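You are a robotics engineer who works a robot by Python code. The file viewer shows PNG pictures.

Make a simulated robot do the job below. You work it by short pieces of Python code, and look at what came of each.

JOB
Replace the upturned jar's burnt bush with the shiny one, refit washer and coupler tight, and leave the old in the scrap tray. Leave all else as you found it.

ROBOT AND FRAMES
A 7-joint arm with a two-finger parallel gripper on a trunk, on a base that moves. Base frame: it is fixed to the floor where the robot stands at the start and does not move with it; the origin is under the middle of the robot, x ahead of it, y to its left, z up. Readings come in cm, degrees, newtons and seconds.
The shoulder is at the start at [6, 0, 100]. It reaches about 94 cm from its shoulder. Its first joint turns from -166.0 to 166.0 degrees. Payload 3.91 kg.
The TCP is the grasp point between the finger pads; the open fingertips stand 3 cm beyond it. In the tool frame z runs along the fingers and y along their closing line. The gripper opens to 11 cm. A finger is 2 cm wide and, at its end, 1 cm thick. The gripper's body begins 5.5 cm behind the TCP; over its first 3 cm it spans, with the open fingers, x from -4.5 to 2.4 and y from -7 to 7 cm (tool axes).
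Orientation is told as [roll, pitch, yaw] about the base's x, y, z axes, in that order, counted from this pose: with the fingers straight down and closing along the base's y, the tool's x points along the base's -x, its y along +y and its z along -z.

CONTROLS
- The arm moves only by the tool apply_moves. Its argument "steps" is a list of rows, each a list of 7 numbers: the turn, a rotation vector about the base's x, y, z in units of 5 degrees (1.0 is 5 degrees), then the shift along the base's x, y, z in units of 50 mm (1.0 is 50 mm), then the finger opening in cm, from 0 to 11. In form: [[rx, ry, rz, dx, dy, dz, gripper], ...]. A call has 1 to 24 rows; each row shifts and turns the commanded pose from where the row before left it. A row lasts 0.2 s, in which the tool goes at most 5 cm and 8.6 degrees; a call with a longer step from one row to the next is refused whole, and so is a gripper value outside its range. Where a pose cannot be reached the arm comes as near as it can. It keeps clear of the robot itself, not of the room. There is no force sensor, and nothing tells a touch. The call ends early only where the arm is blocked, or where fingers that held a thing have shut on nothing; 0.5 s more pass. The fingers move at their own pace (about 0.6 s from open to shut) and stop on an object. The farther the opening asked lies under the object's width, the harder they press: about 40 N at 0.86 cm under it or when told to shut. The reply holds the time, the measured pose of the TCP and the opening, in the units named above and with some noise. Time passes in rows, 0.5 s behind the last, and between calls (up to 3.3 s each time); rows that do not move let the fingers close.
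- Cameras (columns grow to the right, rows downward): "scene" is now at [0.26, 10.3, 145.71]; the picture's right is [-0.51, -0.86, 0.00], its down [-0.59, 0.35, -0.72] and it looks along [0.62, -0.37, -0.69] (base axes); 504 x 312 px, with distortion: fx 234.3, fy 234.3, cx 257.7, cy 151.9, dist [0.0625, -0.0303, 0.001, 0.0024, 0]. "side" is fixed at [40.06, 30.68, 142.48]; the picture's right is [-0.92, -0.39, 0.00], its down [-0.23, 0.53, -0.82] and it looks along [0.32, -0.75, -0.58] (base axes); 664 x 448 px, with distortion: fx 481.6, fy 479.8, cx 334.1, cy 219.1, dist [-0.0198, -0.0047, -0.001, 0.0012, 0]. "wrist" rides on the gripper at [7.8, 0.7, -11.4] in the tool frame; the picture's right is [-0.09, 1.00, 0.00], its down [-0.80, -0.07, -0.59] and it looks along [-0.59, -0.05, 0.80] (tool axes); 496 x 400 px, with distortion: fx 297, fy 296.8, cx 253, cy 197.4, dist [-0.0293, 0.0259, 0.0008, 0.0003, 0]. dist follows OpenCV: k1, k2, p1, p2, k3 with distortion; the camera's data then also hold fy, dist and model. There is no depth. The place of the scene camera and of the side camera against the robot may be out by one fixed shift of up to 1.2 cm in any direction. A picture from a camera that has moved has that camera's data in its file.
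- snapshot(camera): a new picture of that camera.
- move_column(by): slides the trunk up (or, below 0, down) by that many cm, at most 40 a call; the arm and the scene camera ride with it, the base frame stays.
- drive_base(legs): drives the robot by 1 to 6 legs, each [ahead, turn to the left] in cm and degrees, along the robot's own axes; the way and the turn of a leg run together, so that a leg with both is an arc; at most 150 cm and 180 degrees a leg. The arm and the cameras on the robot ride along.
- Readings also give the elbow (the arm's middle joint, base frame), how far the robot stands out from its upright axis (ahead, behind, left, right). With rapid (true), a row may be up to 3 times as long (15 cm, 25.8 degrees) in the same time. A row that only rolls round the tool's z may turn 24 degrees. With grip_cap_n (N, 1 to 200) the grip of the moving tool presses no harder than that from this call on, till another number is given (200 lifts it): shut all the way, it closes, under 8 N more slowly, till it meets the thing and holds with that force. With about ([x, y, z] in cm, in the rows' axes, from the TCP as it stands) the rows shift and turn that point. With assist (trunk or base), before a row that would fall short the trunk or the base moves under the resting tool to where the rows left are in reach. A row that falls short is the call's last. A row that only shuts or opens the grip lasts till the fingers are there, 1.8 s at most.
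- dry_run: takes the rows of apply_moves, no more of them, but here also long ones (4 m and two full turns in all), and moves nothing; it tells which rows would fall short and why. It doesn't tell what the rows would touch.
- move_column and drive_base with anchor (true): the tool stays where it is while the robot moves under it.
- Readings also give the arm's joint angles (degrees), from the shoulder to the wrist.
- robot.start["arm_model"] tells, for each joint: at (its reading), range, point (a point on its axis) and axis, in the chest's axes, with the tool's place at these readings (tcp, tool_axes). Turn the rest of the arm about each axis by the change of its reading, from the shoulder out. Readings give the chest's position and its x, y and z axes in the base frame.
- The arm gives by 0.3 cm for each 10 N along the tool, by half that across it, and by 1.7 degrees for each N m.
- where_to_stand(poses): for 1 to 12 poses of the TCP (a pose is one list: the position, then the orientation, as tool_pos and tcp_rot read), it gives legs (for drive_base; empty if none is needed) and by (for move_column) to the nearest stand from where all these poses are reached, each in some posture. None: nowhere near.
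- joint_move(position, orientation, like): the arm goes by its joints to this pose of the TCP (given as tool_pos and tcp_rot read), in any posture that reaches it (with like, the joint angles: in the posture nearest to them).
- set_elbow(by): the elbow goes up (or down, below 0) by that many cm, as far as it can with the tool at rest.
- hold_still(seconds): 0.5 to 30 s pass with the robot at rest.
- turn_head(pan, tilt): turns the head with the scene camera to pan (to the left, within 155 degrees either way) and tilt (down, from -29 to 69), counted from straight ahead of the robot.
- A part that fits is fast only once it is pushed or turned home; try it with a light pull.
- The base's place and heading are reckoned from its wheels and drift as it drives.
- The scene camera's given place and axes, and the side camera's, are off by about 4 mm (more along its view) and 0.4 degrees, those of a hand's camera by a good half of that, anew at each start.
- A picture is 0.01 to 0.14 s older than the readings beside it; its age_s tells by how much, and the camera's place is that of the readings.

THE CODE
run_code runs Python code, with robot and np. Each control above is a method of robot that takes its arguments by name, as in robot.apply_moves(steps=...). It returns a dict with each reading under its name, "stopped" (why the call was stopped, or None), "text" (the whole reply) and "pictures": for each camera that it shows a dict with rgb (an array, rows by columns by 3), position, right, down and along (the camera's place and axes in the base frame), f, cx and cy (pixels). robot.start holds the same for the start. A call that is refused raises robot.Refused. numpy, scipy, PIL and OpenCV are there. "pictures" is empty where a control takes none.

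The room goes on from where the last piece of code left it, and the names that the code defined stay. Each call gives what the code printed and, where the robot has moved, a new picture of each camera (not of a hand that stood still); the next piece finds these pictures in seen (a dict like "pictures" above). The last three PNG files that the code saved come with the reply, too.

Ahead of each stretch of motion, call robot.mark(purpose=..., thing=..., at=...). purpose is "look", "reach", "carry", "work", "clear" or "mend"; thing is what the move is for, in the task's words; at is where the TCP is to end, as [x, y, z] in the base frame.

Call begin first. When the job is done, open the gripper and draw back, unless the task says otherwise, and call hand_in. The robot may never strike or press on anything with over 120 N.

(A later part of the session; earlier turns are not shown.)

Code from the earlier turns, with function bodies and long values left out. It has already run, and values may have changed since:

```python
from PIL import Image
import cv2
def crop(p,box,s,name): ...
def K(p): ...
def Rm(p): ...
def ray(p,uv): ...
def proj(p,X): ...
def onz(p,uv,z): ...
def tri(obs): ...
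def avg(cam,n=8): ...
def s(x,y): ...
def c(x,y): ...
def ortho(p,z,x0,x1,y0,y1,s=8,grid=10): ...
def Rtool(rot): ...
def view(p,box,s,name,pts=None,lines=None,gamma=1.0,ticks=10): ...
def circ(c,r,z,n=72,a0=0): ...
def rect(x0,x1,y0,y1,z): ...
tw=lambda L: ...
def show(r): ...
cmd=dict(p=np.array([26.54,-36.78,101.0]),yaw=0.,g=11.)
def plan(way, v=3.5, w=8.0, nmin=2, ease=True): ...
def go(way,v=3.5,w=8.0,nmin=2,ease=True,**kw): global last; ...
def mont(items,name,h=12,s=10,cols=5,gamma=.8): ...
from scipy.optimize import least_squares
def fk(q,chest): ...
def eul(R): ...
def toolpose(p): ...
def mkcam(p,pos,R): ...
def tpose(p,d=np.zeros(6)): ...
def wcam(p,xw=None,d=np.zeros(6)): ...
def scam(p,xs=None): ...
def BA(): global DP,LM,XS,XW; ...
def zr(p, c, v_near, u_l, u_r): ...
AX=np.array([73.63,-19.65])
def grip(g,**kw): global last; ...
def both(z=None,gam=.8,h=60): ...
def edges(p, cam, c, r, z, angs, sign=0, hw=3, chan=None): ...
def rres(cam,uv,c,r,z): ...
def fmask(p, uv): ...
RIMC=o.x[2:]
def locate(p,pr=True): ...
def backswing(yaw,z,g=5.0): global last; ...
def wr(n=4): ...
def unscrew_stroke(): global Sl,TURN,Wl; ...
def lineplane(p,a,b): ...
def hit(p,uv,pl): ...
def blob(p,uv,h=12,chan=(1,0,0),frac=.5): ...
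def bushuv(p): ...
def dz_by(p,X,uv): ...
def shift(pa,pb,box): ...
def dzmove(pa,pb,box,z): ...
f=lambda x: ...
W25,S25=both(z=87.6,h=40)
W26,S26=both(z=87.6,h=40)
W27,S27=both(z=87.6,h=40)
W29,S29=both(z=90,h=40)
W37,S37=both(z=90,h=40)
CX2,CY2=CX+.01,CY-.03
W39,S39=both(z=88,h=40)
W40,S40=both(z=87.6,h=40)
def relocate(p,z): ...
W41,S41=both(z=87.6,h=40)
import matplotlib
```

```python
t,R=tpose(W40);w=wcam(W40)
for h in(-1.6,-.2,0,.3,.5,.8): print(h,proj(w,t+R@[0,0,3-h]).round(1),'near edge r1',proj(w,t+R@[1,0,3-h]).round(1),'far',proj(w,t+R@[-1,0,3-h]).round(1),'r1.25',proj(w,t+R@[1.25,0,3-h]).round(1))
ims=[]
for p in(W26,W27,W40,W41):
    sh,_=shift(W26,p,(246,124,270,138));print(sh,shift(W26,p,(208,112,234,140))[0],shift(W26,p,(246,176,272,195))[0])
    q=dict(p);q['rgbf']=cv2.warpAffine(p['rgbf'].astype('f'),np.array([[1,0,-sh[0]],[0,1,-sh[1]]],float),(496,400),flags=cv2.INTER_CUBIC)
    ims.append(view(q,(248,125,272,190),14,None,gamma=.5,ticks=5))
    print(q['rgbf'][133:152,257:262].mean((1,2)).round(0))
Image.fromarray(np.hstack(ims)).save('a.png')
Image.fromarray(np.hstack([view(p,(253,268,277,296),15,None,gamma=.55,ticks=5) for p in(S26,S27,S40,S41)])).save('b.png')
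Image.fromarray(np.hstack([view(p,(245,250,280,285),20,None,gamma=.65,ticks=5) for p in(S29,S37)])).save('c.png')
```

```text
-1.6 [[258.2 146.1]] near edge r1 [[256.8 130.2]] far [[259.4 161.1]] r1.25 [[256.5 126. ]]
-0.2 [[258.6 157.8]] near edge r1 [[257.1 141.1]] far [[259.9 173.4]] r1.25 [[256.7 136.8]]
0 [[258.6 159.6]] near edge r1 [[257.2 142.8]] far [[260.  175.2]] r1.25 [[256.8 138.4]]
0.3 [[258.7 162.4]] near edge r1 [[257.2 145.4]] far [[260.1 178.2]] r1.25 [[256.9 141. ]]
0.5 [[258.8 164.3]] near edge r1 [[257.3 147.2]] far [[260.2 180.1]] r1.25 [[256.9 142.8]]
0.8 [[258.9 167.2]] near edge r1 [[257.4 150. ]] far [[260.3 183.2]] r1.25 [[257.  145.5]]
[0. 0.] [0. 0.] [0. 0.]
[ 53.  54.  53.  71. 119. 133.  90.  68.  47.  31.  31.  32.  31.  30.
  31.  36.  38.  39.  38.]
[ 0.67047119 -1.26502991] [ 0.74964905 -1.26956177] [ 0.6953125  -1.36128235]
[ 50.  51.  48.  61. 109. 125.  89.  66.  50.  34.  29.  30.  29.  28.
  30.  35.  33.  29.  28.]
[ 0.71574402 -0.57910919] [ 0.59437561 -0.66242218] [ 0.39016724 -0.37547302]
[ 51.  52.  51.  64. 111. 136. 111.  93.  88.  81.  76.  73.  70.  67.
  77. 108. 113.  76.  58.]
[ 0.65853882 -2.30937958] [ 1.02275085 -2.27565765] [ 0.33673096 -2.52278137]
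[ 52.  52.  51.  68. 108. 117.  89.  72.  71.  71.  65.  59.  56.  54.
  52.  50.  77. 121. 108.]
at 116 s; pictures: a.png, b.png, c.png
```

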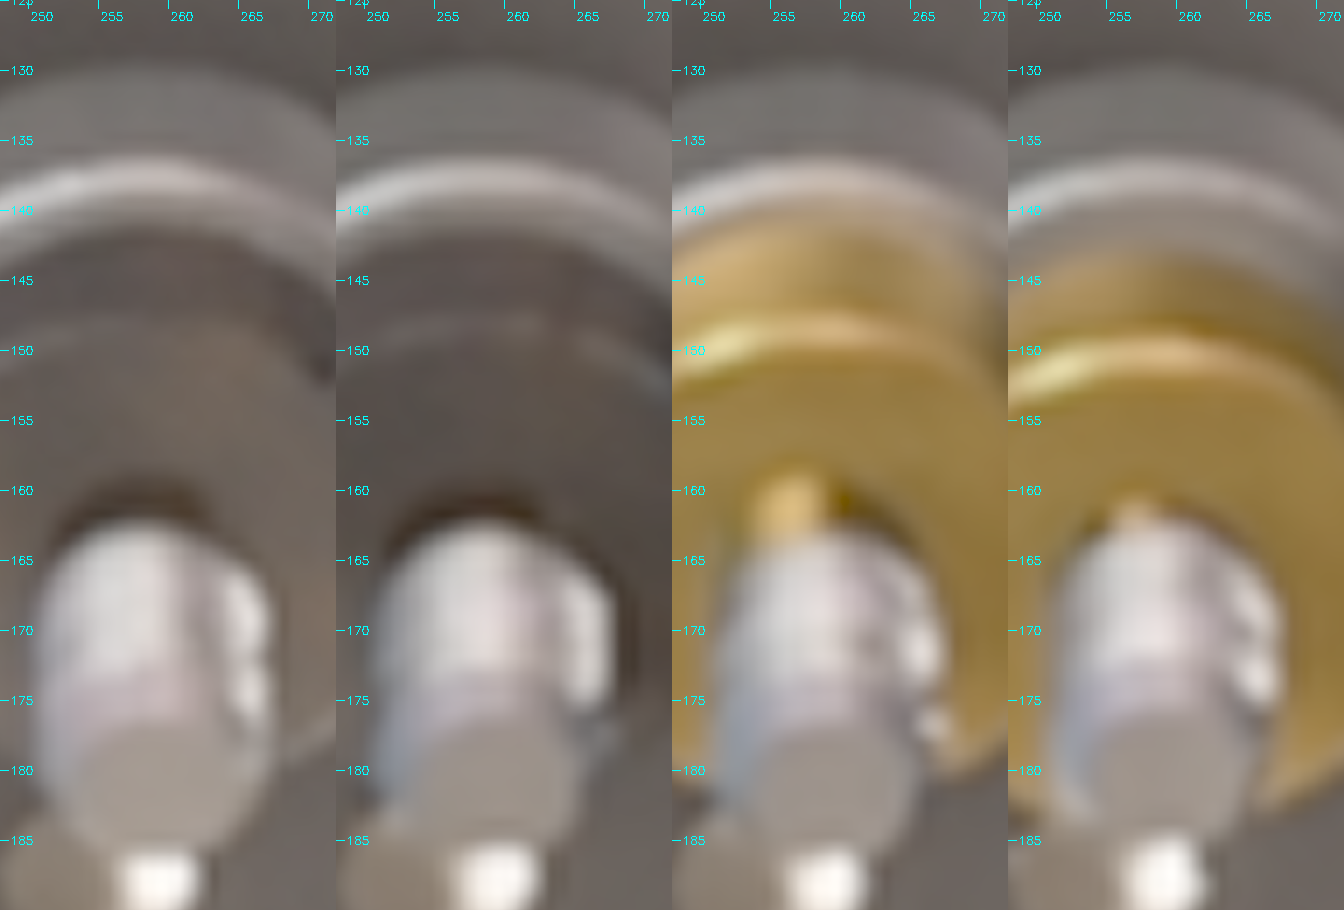

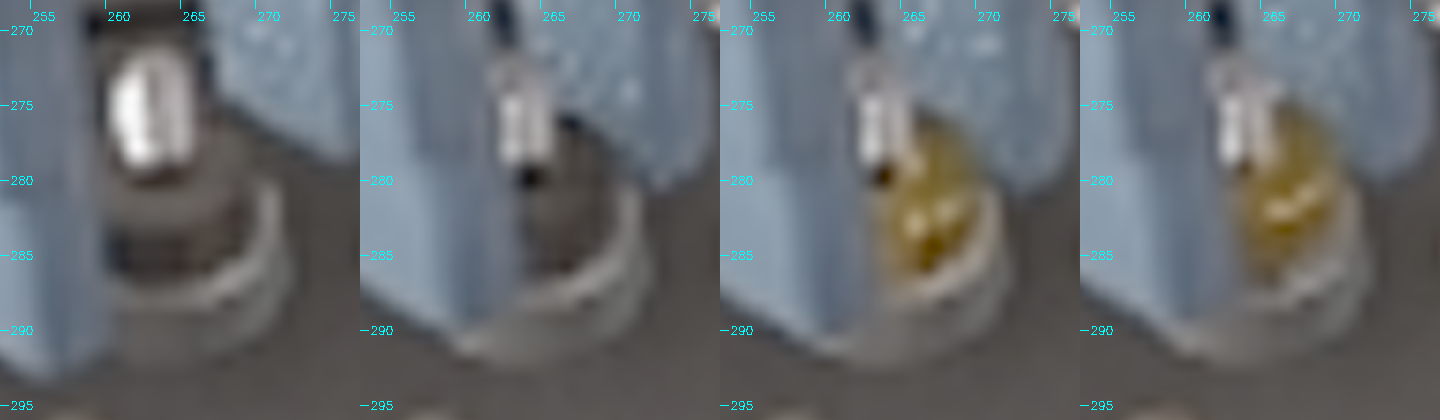

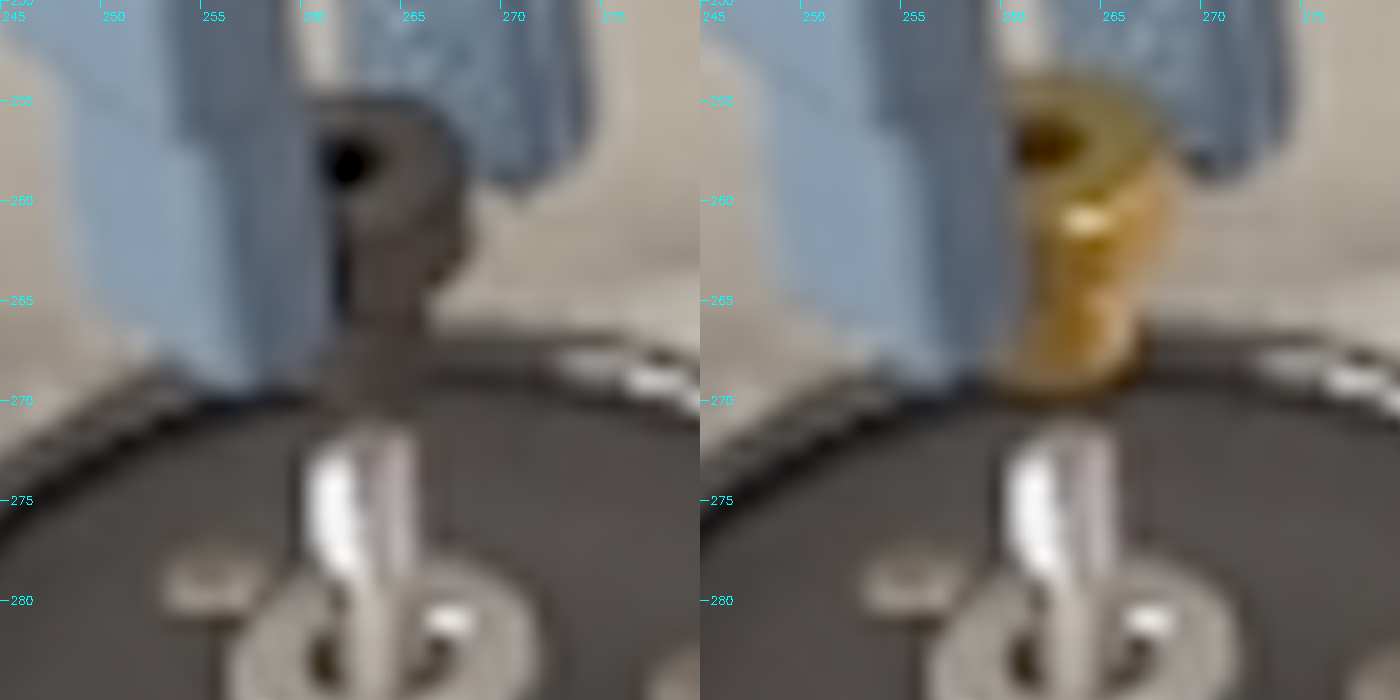

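```python
import io,contextlib
def height(p):
    # hand height over the pressed-home picture W40, from the jar's features
    with contextlib.redirect_stdout(io.StringIO()):
        a=[dzmove(W40,p,b,85.8) for b in((208,112,234,140),(290,118,315,138))]
    return np.mean(a)
robot.mark(purpose='work',thing='shiny bush',at=[73.6,-19.67,89.9])
go([(CX2,CY2,94.0,-15,0)],v=.9)
W42,S42=both(z=90,h=40);locate(W42);print(blob(W42,(259,164),14,frac=.7))
go([(CX2,CY2,93.0,-15,0)],v=.4)
W43=wr();locate(W43);assert W43['d'][2]<.2
go([(CX2,CY2,90.25,-15,0)],v=.6)
p=wr();locate(p);print('h',height(p))
for z in(89.95,89.72):
    go([(CX2,CY2,z,-15,0)],nmin=1,ease=False)
    p=wr();locate(p);print('cmd',z,'h %.3f'%height(p),'free would be %.3f'%(z-89.72),shift(W40,p,(245,143,275,155))[0])
W44=p
```

```text
cmd [ 73.59 -19.67  94.   -15.     0.  ] 6 rows
t 117.0 pos [73.72, -19.81, 94.19] rot [-0.1, 0.0, -15.2] grip 1.96 q [0.2, 72.2, -51.8, 42.7, 49.2, 80.0, -17.7] chest [-0.04, -0.09, 108.84]  
yaw -15.0 d [-0.07 -0.03  0.02 -0.59] tip-axis [-0.027 -0.084] in tool [-0.003  0.089] tipz 91.08 true-cmd [-0.02 -0.08  0.08] inl 91 103
[259.10500727 165.06765276]
cmd [ 73.59 -19.67  93.   -15.     0.  ] 4 rows
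t 118.2 pos [73.74, -19.64, 93.23] rot [-0.1, 0.2, -15.2] grip 1.96 q [0.3, 72.9, -51.3, 42.8, 49.3, 79.2, -17.7] chest [-0.03, -0.08, 108.83]  
yaw -15.0 d [-0.04  0.04  0.07 -0.55] tip-axis [ 0.007 -0.011] in tool [0.01  0.008] tipz 90.13 true-cmd [ 0.02 -0.    0.13] inl 91 108
cmd [ 73.59 -19.67  90.25 -15.     0.  ] 6 rows
t 119.7 pos [73.7, -19.73, 90.4] rot [-0.1, 0.2, -15.2] grip 1.96 q [-0.4, 75.4, -52.8, 43.9, 52.1, 77.2, -18.8] chest [0.12, -0.01, 109.07]  
yaw -15.0 d [-0.06  0.02  0.02 -0.65] tip-axis [-0.015 -0.029] in tool [-0.007  0.032] tipz 87.33 true-cmd [-0.   -0.02  0.08] inl 89 97
h 0.45367601957187637
cmd [ 73.59 -19.67  89.95 -15.     0.  ] 1 rows
t 120.2 pos [73.64, -19.61, 90.18] rot [-0.1, 0.2, -15.2] grip 1.96 q [-0.2, 75.6, -52.7, 43.6, 52.1, 77.2, -18.7] chest [0.1, -0.0, 109.07]  
yaw -15.0 d [-0.05  0.01  0.12 -0.55] tip-axis [-0.01  -0.038] in tool [0.    0.039] tipz 87.13 true-cmd [ 0.   -0.03  0.18] inl 76 79
cmd 89.95 h 0.283 free would be 0.230 [0.43928528 0.24461365]
cmd [ 73.59 -19.67  89.72 -15.     0.  ] 1 rows
t 120.8 pos [73.63, -19.69, 89.98] rot [0.0, 0.2, -15.2] grip 1.96 q [-0.2, 75.8, -52.6, 43.6, 52.2, 77.0, -18.8] chest [0.09, 0.01, 109.07]  
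yaw -15.0 d [-0.06  0.02  0.13 -0.58] tip-axis [-0.017 -0.031] in tool [-0.008  0.034] tipz 86.91 true-cmd [-0.01 -0.02  0.19] inl 74 82
cmd 89.72 h 0.036 free would be 0.000 [-0.26608276  0.12036133]
at 121 s; pictures: scene, wrist, side, a.png
```

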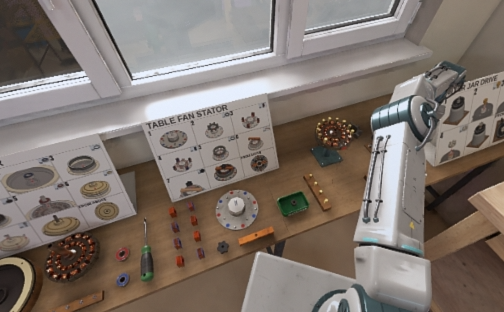

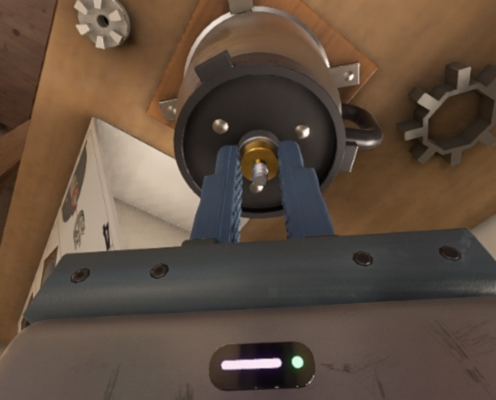

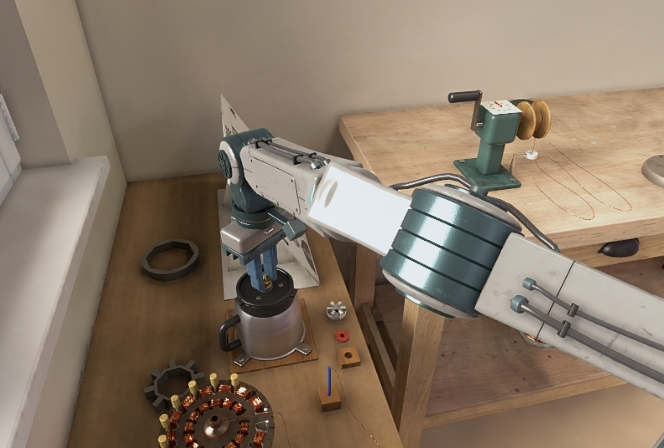

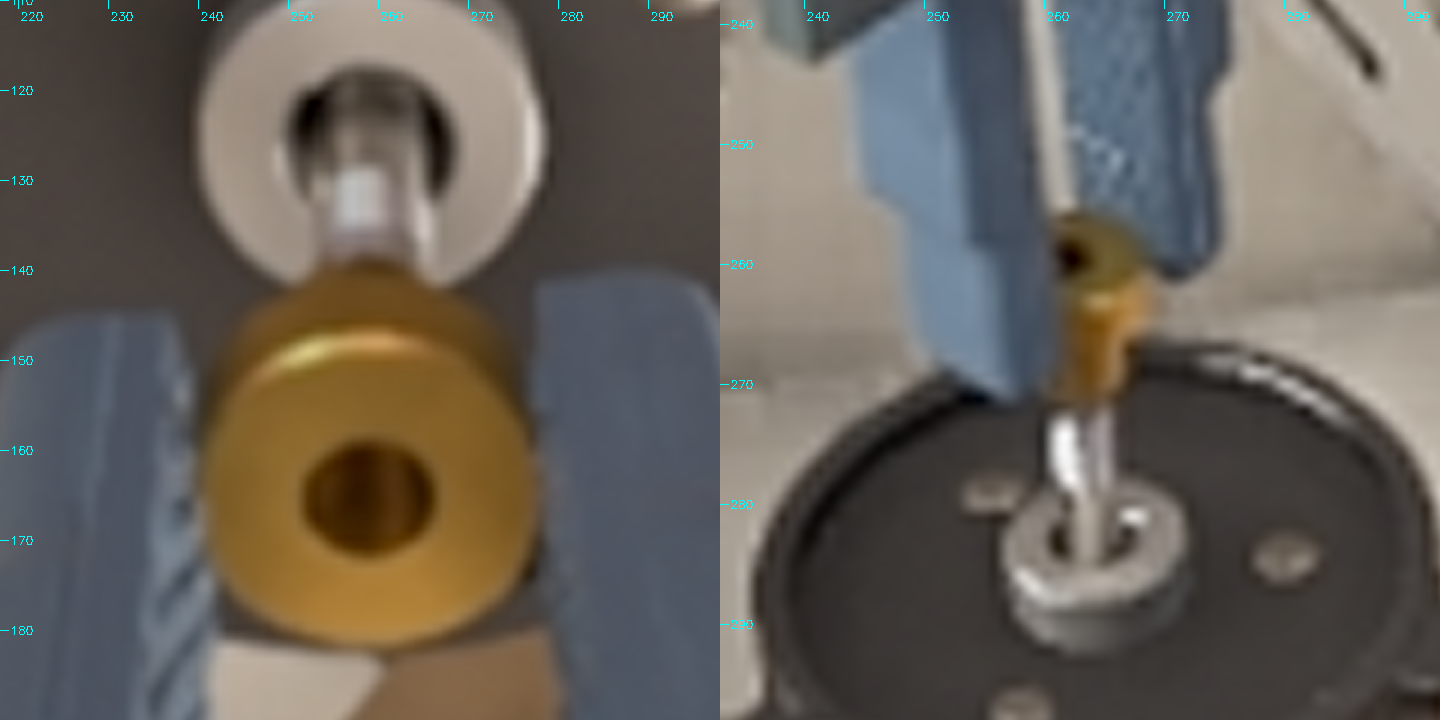

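```python
go([(CX2,CY2,88.4,-15,0)],v=.35)
W45,S45=both(z=87.6,h=40);relocate(W45,89.9);print('h %.3f'%height(W45),'bush in hand',shift(W40,W45,(245,143,275,155)),'boss',shift(W40,W45,(246,124,270,138)))
```

```text
cmd [ 73.59 -19.67  88.4  -15.     0.  ] 5 rows
t 122.1 pos [73.61, -19.69, 89.94] rot [-0.1, -0.2, -15.1] grip 2.0 q [-0.1, 76.0, -52.3, 43.5, 52.1, 76.5, -18.7] chest [-0.22, 0.04, 109.19]  
yaw -15.0 d [-0.06  0.03 -0.01 -0.78] tip-axis [-0.013 -0.025] in tool [-0.006  0.028] tipz 86.89 true-cmd [-0.   -0.02  1.49] inl 70 80
h 0.002 bush in hand (array([-0.15132141,  0.21539307]), 0.9858063400979487) boss (array([0.08081055, 0.00899506]), 0.9986293753999904)
at 122 s; pictures: scene, wrist, side, a.png
```

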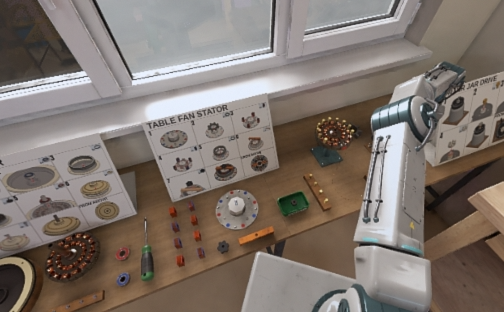

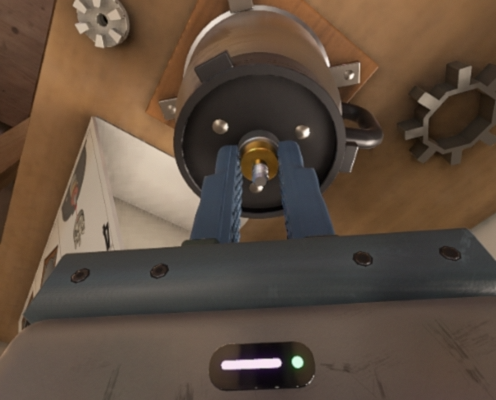

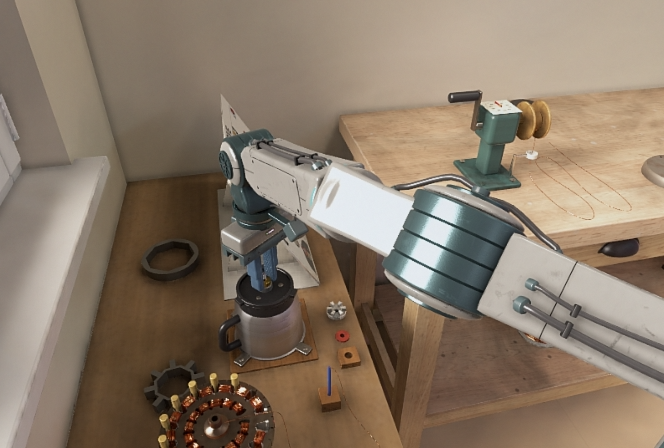

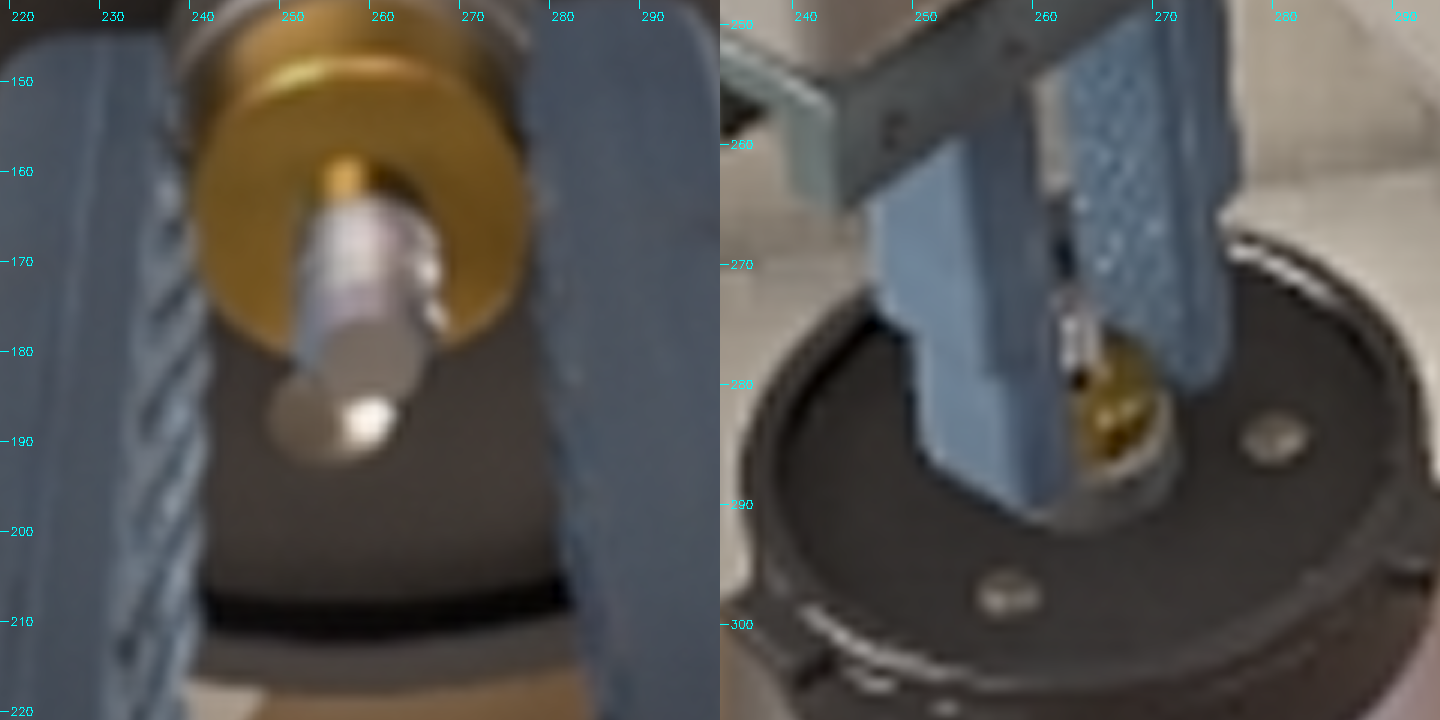

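```python
go([(CX2,CY2,89.82,-15,0)],v=.35)
W46,S46=both(z=87.6,h=40);relocate(W46,89.9);print('h %.3f'%height(W46),'free would be ~0.11','bush in hand',shift(W40,W46,(245,143,275,155)),'boss',shift(W40,W46,(246,124,270,138)))
```

```text
cmd [ 73.59 -19.67  89.82 -15.     0.  ] 6 rows
t 123.6 pos [73.63, -19.69, 89.99] rot [-0.1, 0.1, -15.3] grip 1.97 q [-0.3, 75.6, -52.1, 43.9, 51.7, 76.7, -18.7] chest [0.02, 0.06, 109.04]  
yaw -15.0 d [-0.06  0.02  0.01 -0.64] tip-axis [-0.016 -0.032] in tool [-0.007  0.035] tipz 86.91 true-cmd [-0.01 -0.02  0.09] inl 71 80
h 0.041 free would be ~0.11 bush in hand (array([-0.1000061 ,  0.47723389]), 0.9522809206027857) boss (array([ 0.27095032, -0.54214478]), 0.9923893680995682)
at 124 s; pictures: scene, wrist, side, a.png
```

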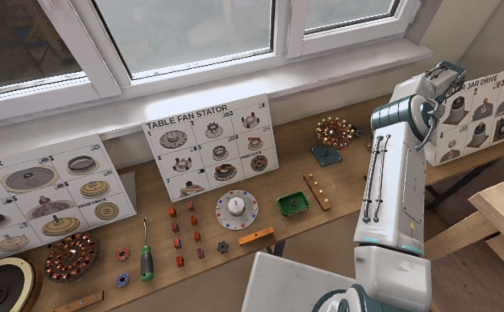

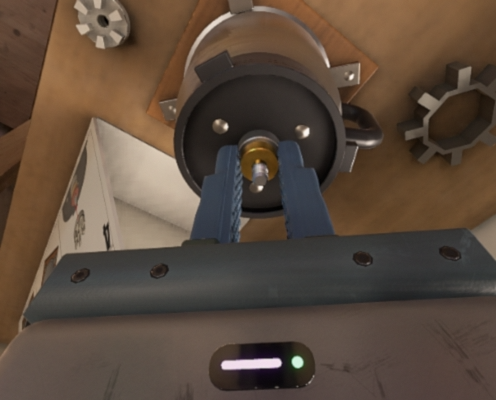

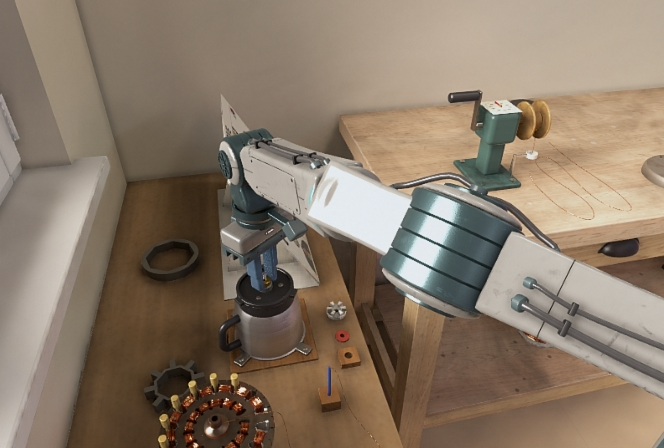

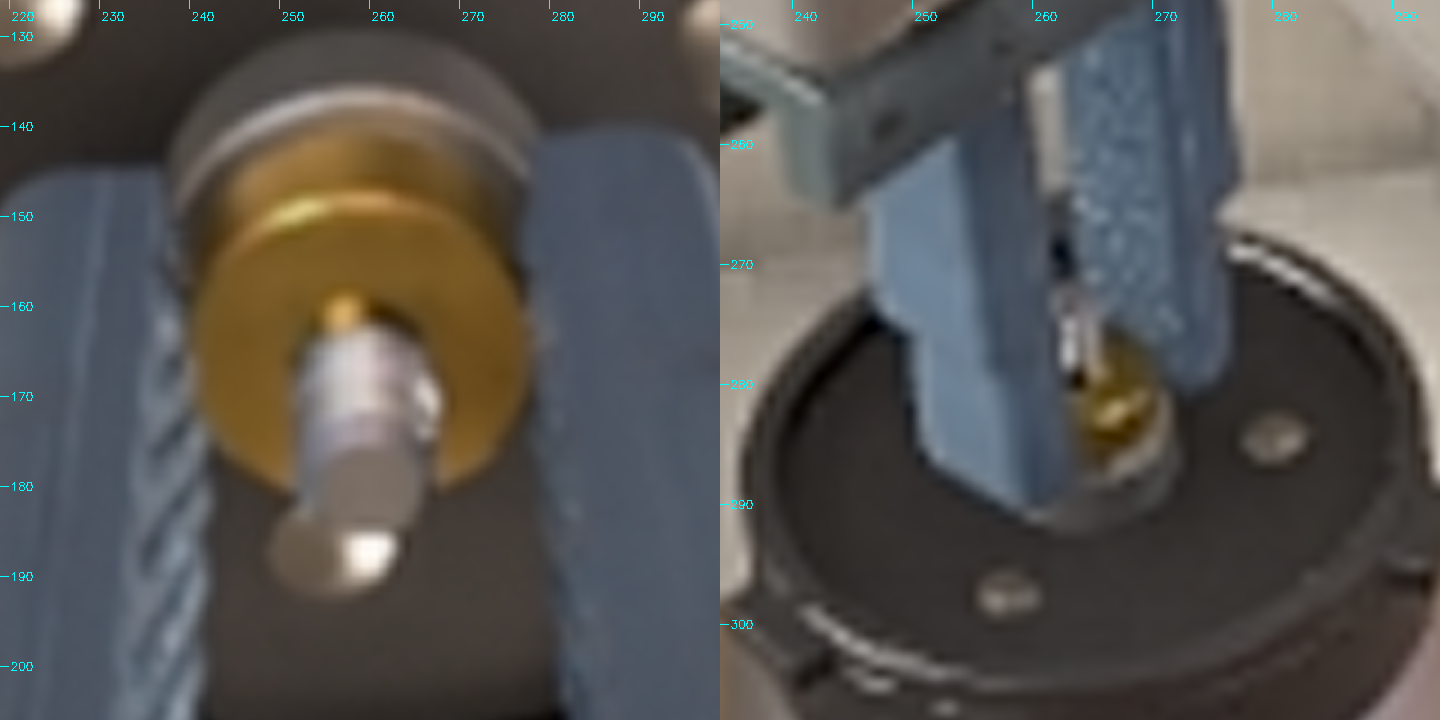

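```python
YEL=(.6,.4,-1)
def collar(p,chan=YEL):
    w=wcam(p,d=p['d']);z=87.5
    for i in range(2):
        e=edges(p,w,AX,1.0,z,np.r_[105:150:3.,210:256:3.],-1,2.5,chan)
        o=least_squares(lambda x:rres(w,e,RIMC+x[1]*np.array([.259,.966]),1.0,x[0]),[z,0],loss='soft_l1',f_scale=.02);z=o.x[0]
    return o.x.round(3),len(e)
for n,p in(('W39',W39),('W40 24N',W40),('W41 pulled',W41),('W44 touch',W44),('W45 45N',W45),('W46 light',W46)):
    if n!='W39': print(n,collar(p),'tipz',(p['tp'][2]+p['d'][2]-3).round(3),shift(W40,p,(241,168,251,184))[0],shift(W40,p,(267,168,277,184))[0])
ims=[]
for p in(W26,W40,W44,W45,W46):
    sh=(shift(W26,p,(208,112,234,140))[0]+shift(W26,p,(290,118,315,138))[0])/2
    q=dict(p);q['rgbf']=cv2.warpAffine(p['rgbf'].astype('f'),np.array([[1,0,-sh[0]],[0,1,-sh[1]]],float),(496,400),flags=cv2.INTER_CUBIC)
    ims.append(view(q,(250,125,272,190),13,None,gamma=.5,ticks=5))
Image.fromarray(np.hstack(ims)).save('a.png')
```

```text
W40 24N (array([ 8.7559e+01, -1.0000e-02]), 31) tipz 86.887 [0. 0.] [0. 0.]
W41 pulled (array([ 8.7761e+01, -1.7000e-02]), 31) tipz 87.088 [-0.03186035 -0.1133728 ] [0.26739502 0.04522705]
W44 touch (array([ 8.7581e+01, -1.4000e-02]), 31) tipz 86.91 [-0.00085449 -0.01486206] [ 0.35507202 -0.15641785]
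W45 45N (array([ 8.7576e+01, -9.0000e-03]), 31) tipz 86.895 [ 0.00860596 -0.00570679] [-0.10025024 -0.1192627 ]
W46 light (array([ 8.7586e+01, -2.0000e-02]), 31) tipz 86.913 [ 0.09524536 -0.15164185] [ 0.31933594 -0.02624512]
at 124 s; pictures: a.png
```

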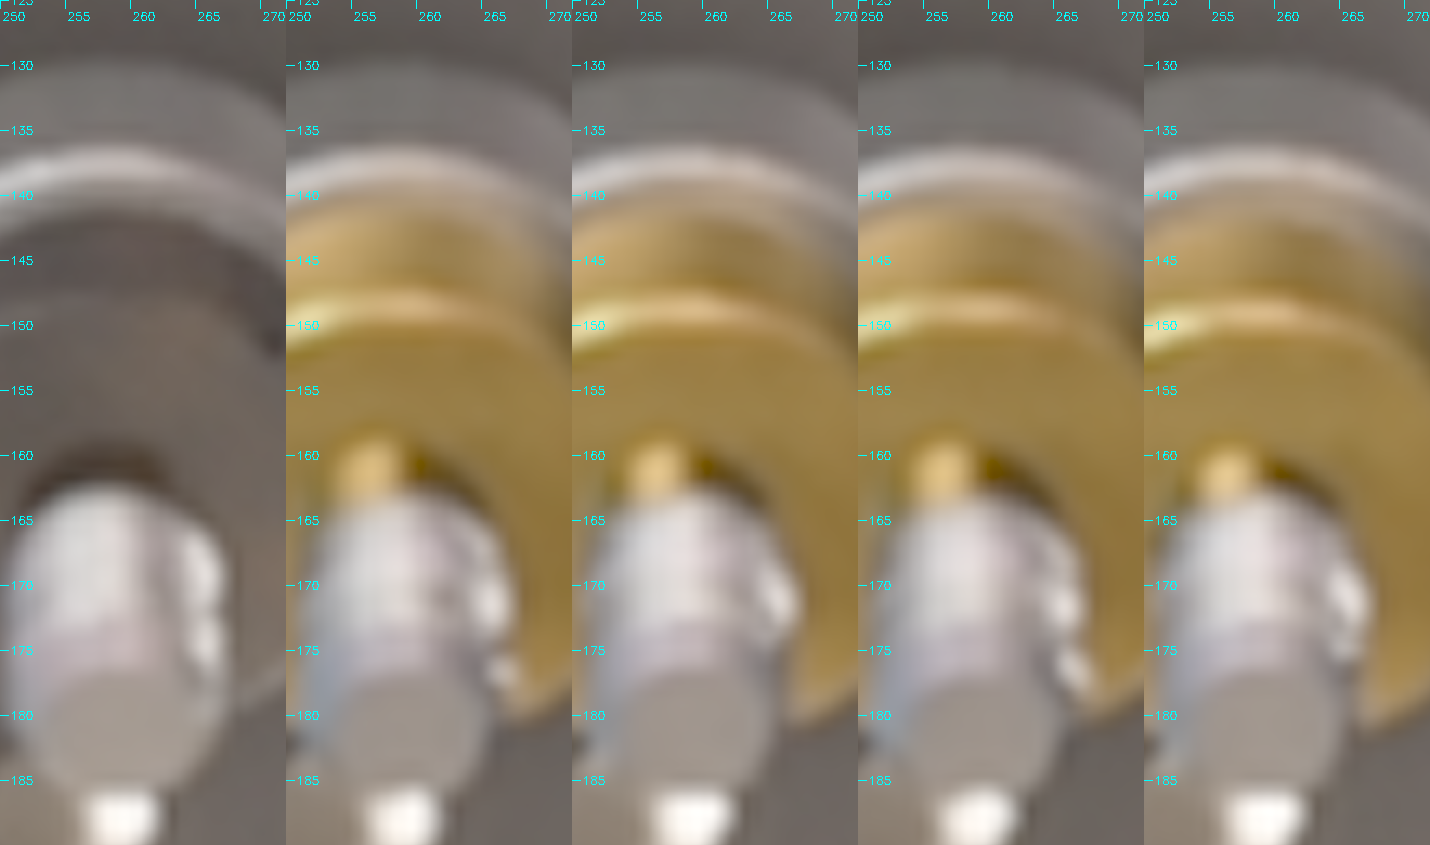

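```python
go([(CX2,CY2,89.92,-15,0)],nmin=1,ease=False)
W47,S47=both(z=87.6,h=40);relocate(W47,89.9);print('h %.3f'%height(W47),collar(W47))
```

```text
cmd [ 73.59 -19.67  89.92 -15.     0.  ] 1 rows
t 124.0 pos [73.56, -19.72, 89.98] rot [-0.1, 0.2, -15.2] grip 1.97 q [-0.3, 75.5, -52.2, 43.9, 51.6, 76.7, -18.7] chest [0.01, 0.06, 109.05]  
yaw -15.0 d [-0.06  0.02  0.12 -0.7 ] tip-axis [-0.016 -0.034] in tool [-0.006  0.037] tipz 87.02 true-cmd [-0.   -0.03  0.1 ] inl 72 79
h 0.139 (array([ 8.7695e+01, -1.9000e-02]), 31)
at 124 s; pictures: scene, wrist, side, a.png
```

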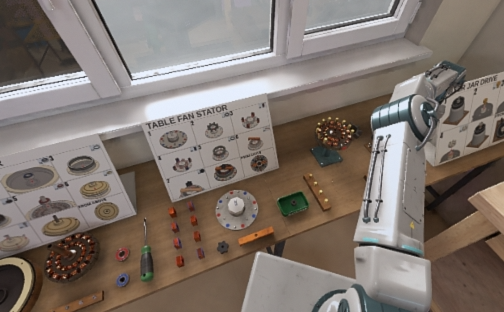

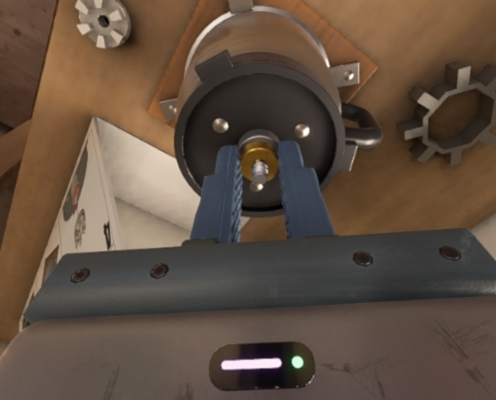

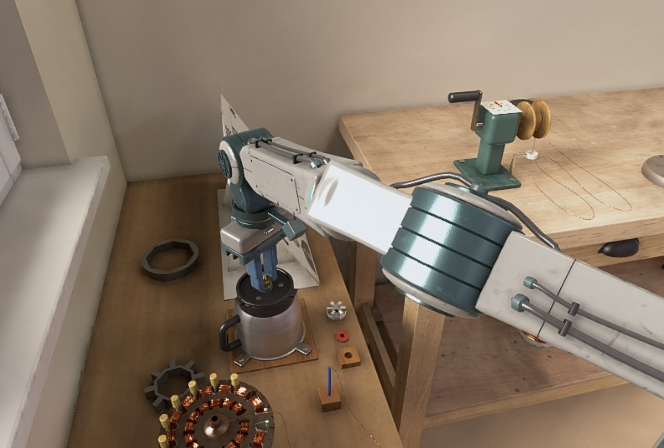

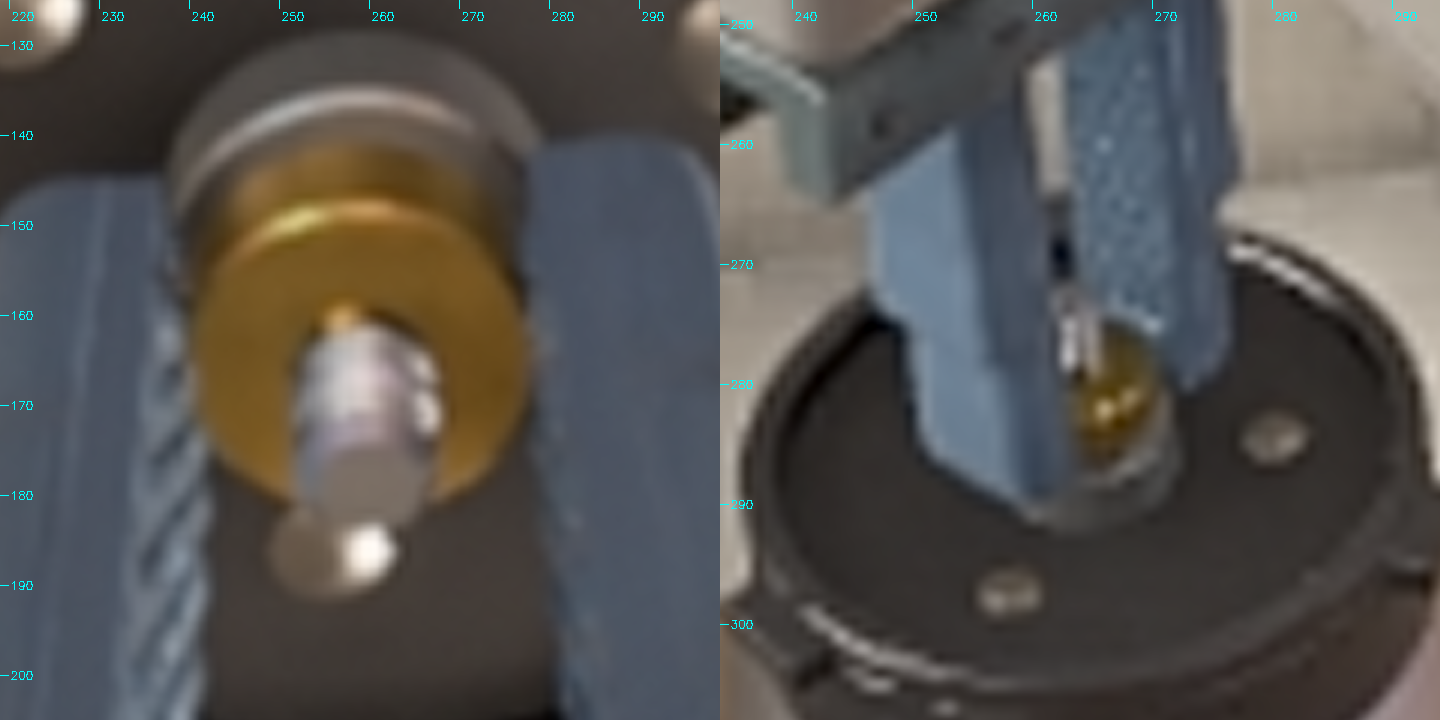

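```python
go([(CX2,CY2+.02,93.9,-15,0)],v=1.0)
p=wr();locate(p)
go([(CX2,CY2+.02,92.9,-15,0)],v=.4)
p=wr();locate(p);assert p['d'][2]<.22
go([(CX2,CY2,89.0,-15,0)],v=.55)
W48=wr();relocate(W48,89.9);print(collar(W48))
robot.mark(purpose='clear',thing='shiny bush',at=[73.6,-19.67,92.7])
last=robot.apply_moves(steps=[[0,0,0,0,0,.35/5,0],[0,0,0,0,0,.3/5,0],[0,0,0,0,0,0,3.45]]);cmd['p'][2]+=.65;cmd['g']=3.45;show(last)
go([(CX2-.04,CY2+.04,92.6,-15,3.45)],v=1.5)
W49,S49=both(z=87.6,h=40);locate(W49);print(collar(W49))
ims=[]
for p in(W25,W49):
    sh=(shift(W25,p,(212,98,236,122))[0]+shift(W25,p,(286,104,308,126))[0])/2
    q=dict(p);q['rgbf']=cv2.warpAffine(p['rgbf'].astype('f'),np.array([[1,0,-sh[0]],[0,1,-sh[1]]],float),(496,400),flags=cv2.INTER_CUBIC)
    ims.append(view(q,(232,108,286,172),13,None,gamma=.5,ticks=5))
Image.fromarray(np.hstack(ims)).save('b.png')
```

```text
cmd [ 73.59 -19.65  93.9  -15.     0.  ] 5 rows
t 125.3 pos [73.67, -19.78, 94.06] rot [-0.1, 0.1, -15.3] grip 1.97 q [0.1, 72.5, -52.4, 42.7, 49.9, 80.1, -17.8] chest [0.01, 0.05, 109.05]  
yaw -15.0 d [-0.04 -0.01  0.07 -0.61] tip-axis [ 0.008 -0.044] in tool [0.019 0.04 ] tipz 91.03 true-cmd [ 0.02 -0.06  0.13] inl 90 107
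cmd [ 73.59 -19.65  92.9  -15.     0.  ] 4 rows
t 126.4 pos [73.74, -19.64, 93.03] rot [-0.1, 0.0, -15.2] grip 1.97 q [0.0, 73.1, -51.9, 43.2, 50.0, 79.0, -18.1] chest [0.02, 0.06, 109.05]  
yaw -15.0 d [-0.06 -0.01  0.04 -0.56] tip-axis [-0.02  -0.037] in tool [-0.01   0.042] tipz 90.00 true-cmd [-0.01 -0.05  0.1 ] inl 89 97
cmd [ 73.59 -19.67  89.   -15.     0.  ] 9 rows
t 128.4 pos [73.7, -19.74, 89.84] rot [-0.1, -0.1, -15.2] grip 1.97 q [-0.4, 76.0, -53.1, 43.8, 52.8, 76.8, -19.0] chest [-0.06, 0.01, 109.11]  
yaw -15.0 d [-0.07  0.03 -0.06 -0.77] tip-axis [-0.028 -0.022] in tool [-0.021  0.029] tipz 86.84 true-cmd [-0.02 -0.02  0.84] inl 71 82
(array([ 8.7498e+01, -1.4000e-02]), 31)
t 129.3 pos [73.56, -19.72, 89.79] rot [-0.1, -0.1, -15.2] grip 3.47 q [-0.6, 75.7, -53.0, 44.4, 52.6, 76.6, -19.2] chest [-0.02, 0.03, 109.05]  
cmd [ 73.55 -19.63  92.6  -15.     3.45] 3 rows
t 130.4 pos [73.63, -19.76, 92.8] rot [-0.1, -0.1, -15.2] grip 3.47 q [-0.5, 73.4, -53.2, 43.9, 51.3, 78.8, -18.7] chest [-0.01, 0.02, 109.06]  
yaw -15.0 d [-0.05 -0.04  0.1  -0.42] tip-axis [-0.047 -0.053] in tool [-0.031  0.064] tipz 89.76 true-cmd [ 0.   -0.09  0.16] inl 91 108
(array([87.563,  0.   ]), 31)
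at 130 s; pictures: scene, wrist, side, a.png, b.png
```

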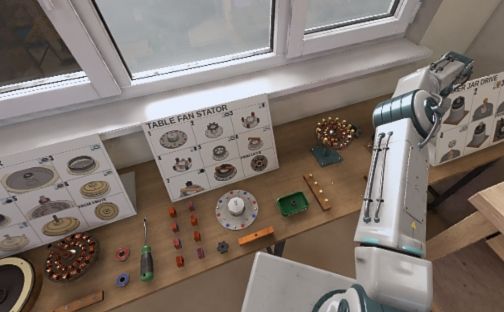

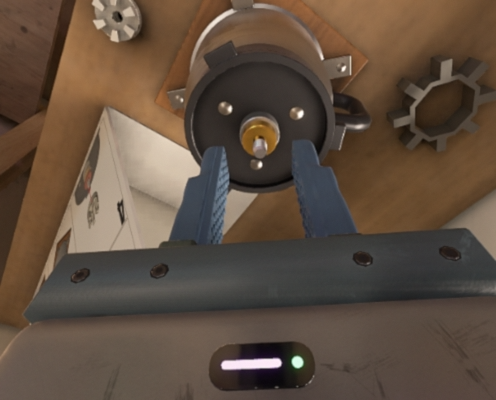

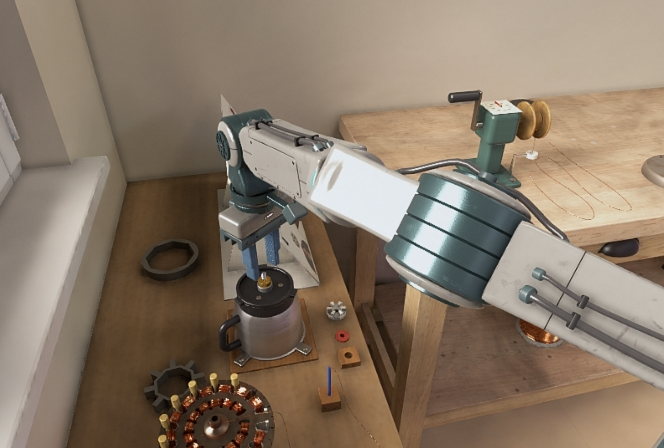

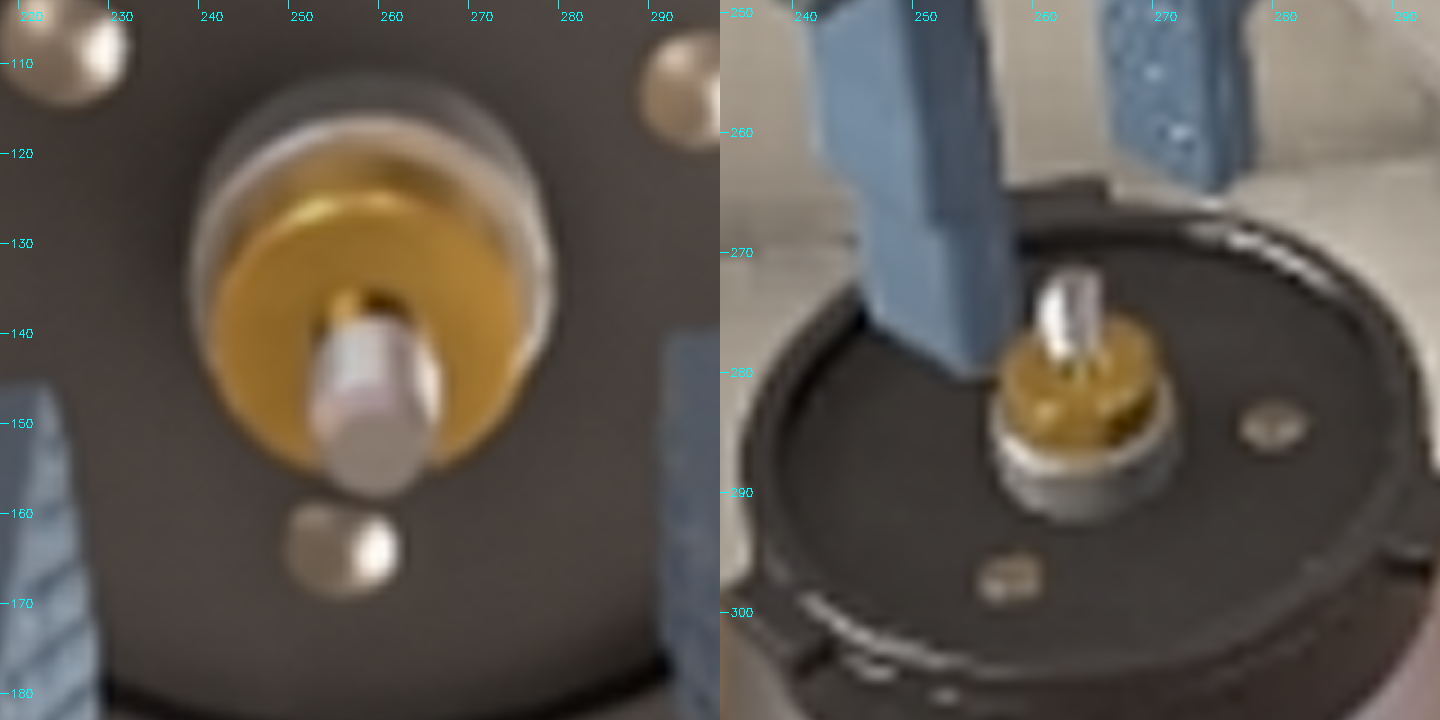

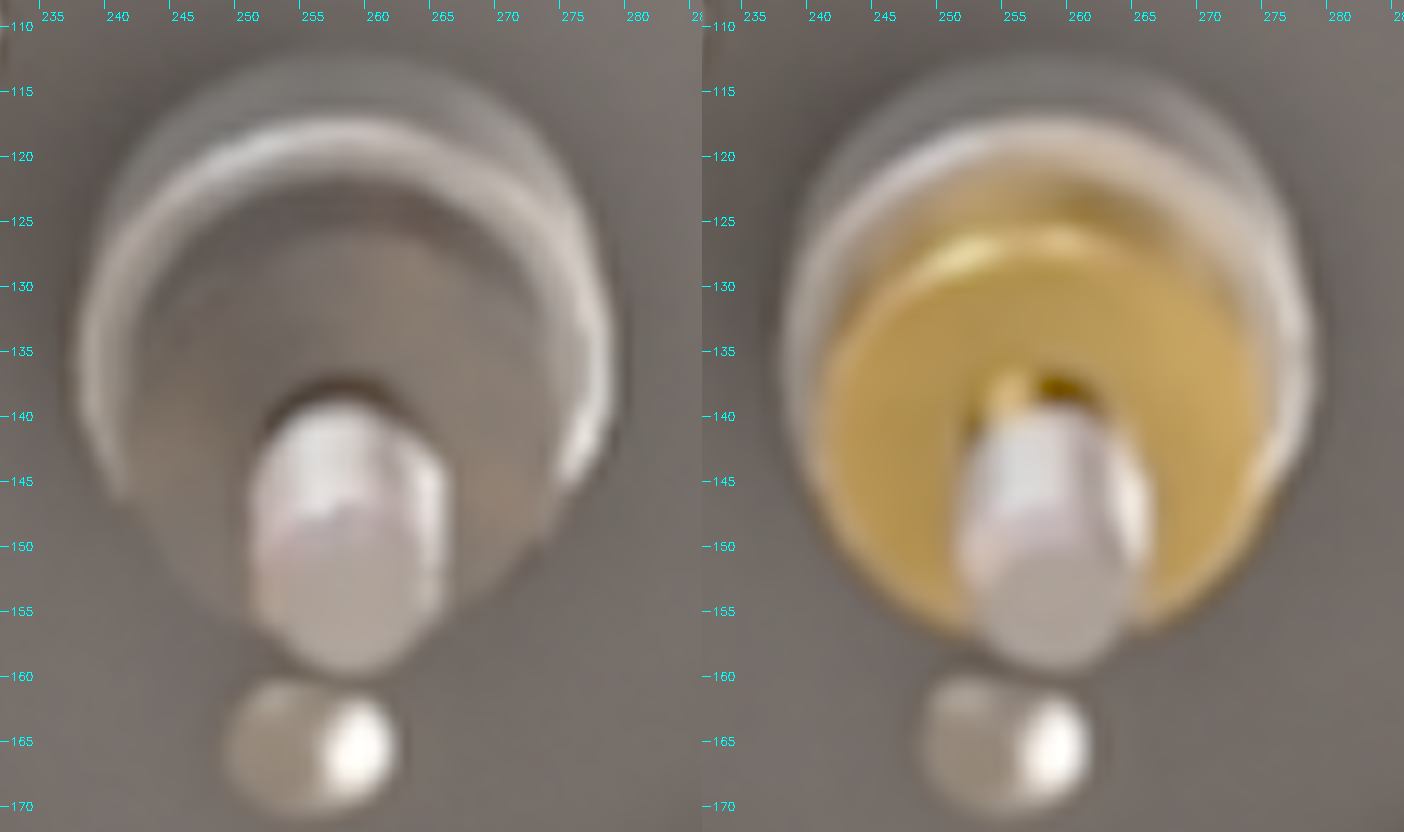

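```python
print('h48 %.3f'%height(W48),shift(W40,W48,(246,124,270,138)),shift(W40,W48,(246,176,272,195)),'in hand',shift(W40,W48,(241,168,251,184))[0],shift(W40,W48,(267,168,277,184))[0],shift(W40,W48,(245,143,275,155))[0])
print(collar(W25,(1/3,1/3,1/3)),collar(W49,(1/3,1/3,1/3)),collar(W26,(1,0,0)),collar(W25,(1,0,0)),collar(W49,(1,0,0)),collar(W40,(1,0,0)),collar(W48,(1,0,0)))
ims=[]
for p in(W26,W27,W40,W45,W48):
    sh=(shift(W26,p,(208,112,234,140))[0]+shift(W26,p,(290,118,315,138))[0])/2
    q=dict(p);q['rgbf']=cv2.warpAffine(p['rgbf'].astype('f'),np.array([[1,0,-sh[0]],[0,1,-sh[1]]],float),(496,400),flags=cv2.INTER_CUBIC)
    ims.append(view(q,(250,125,272,190),13,None,gamma=.5,ticks=5));print(q['rgbf'][143:153,256:261].mean((1,2)).round(0))
Image.fromarray(np.hstack(ims)).save('a.png')
```

```text
h48 -0.079 (array([-0.05606079,  0.58256531]), 0.995787703413259) (array([0.23350525, 0.60844421]), 0.9885016397696302) in hand [ 0.13175964 -0.04498291] [-0.23403931 -0.16719055] [-0.22866821  0.4284668 ]
(array([ 8.7449e+01, -1.4000e-02]), 28) (array([8.7562e+01, 1.0000e-03]), 31) (array([8.7512e+01, 2.7000e-02]), 29) (array([ 8.7445e+01, -1.2000e-02]), 28) (array([8.7562e+01, 1.0000e-03]), 31) (array([ 8.7565e+01, -1.1000e-02]), 29) (array([ 8.7487e+01, -2.2000e-02]), 29)
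[30. 31. 30. 30. 31. 36. 38. 38. 38. 38.]
[29. 30. 29. 28. 30. 35. 32. 29. 27. 27.]
[ 82.  79.  75.  72.  82. 112. 112.  75.  58.  56.]
[ 77.  74.  71.  66.  69. 102. 116.  81.  60.  57.]
[ 76.  73.  69.  66.  85. 121. 100.  67.  59.  57.]
at 130 s; pictures: a.png
```

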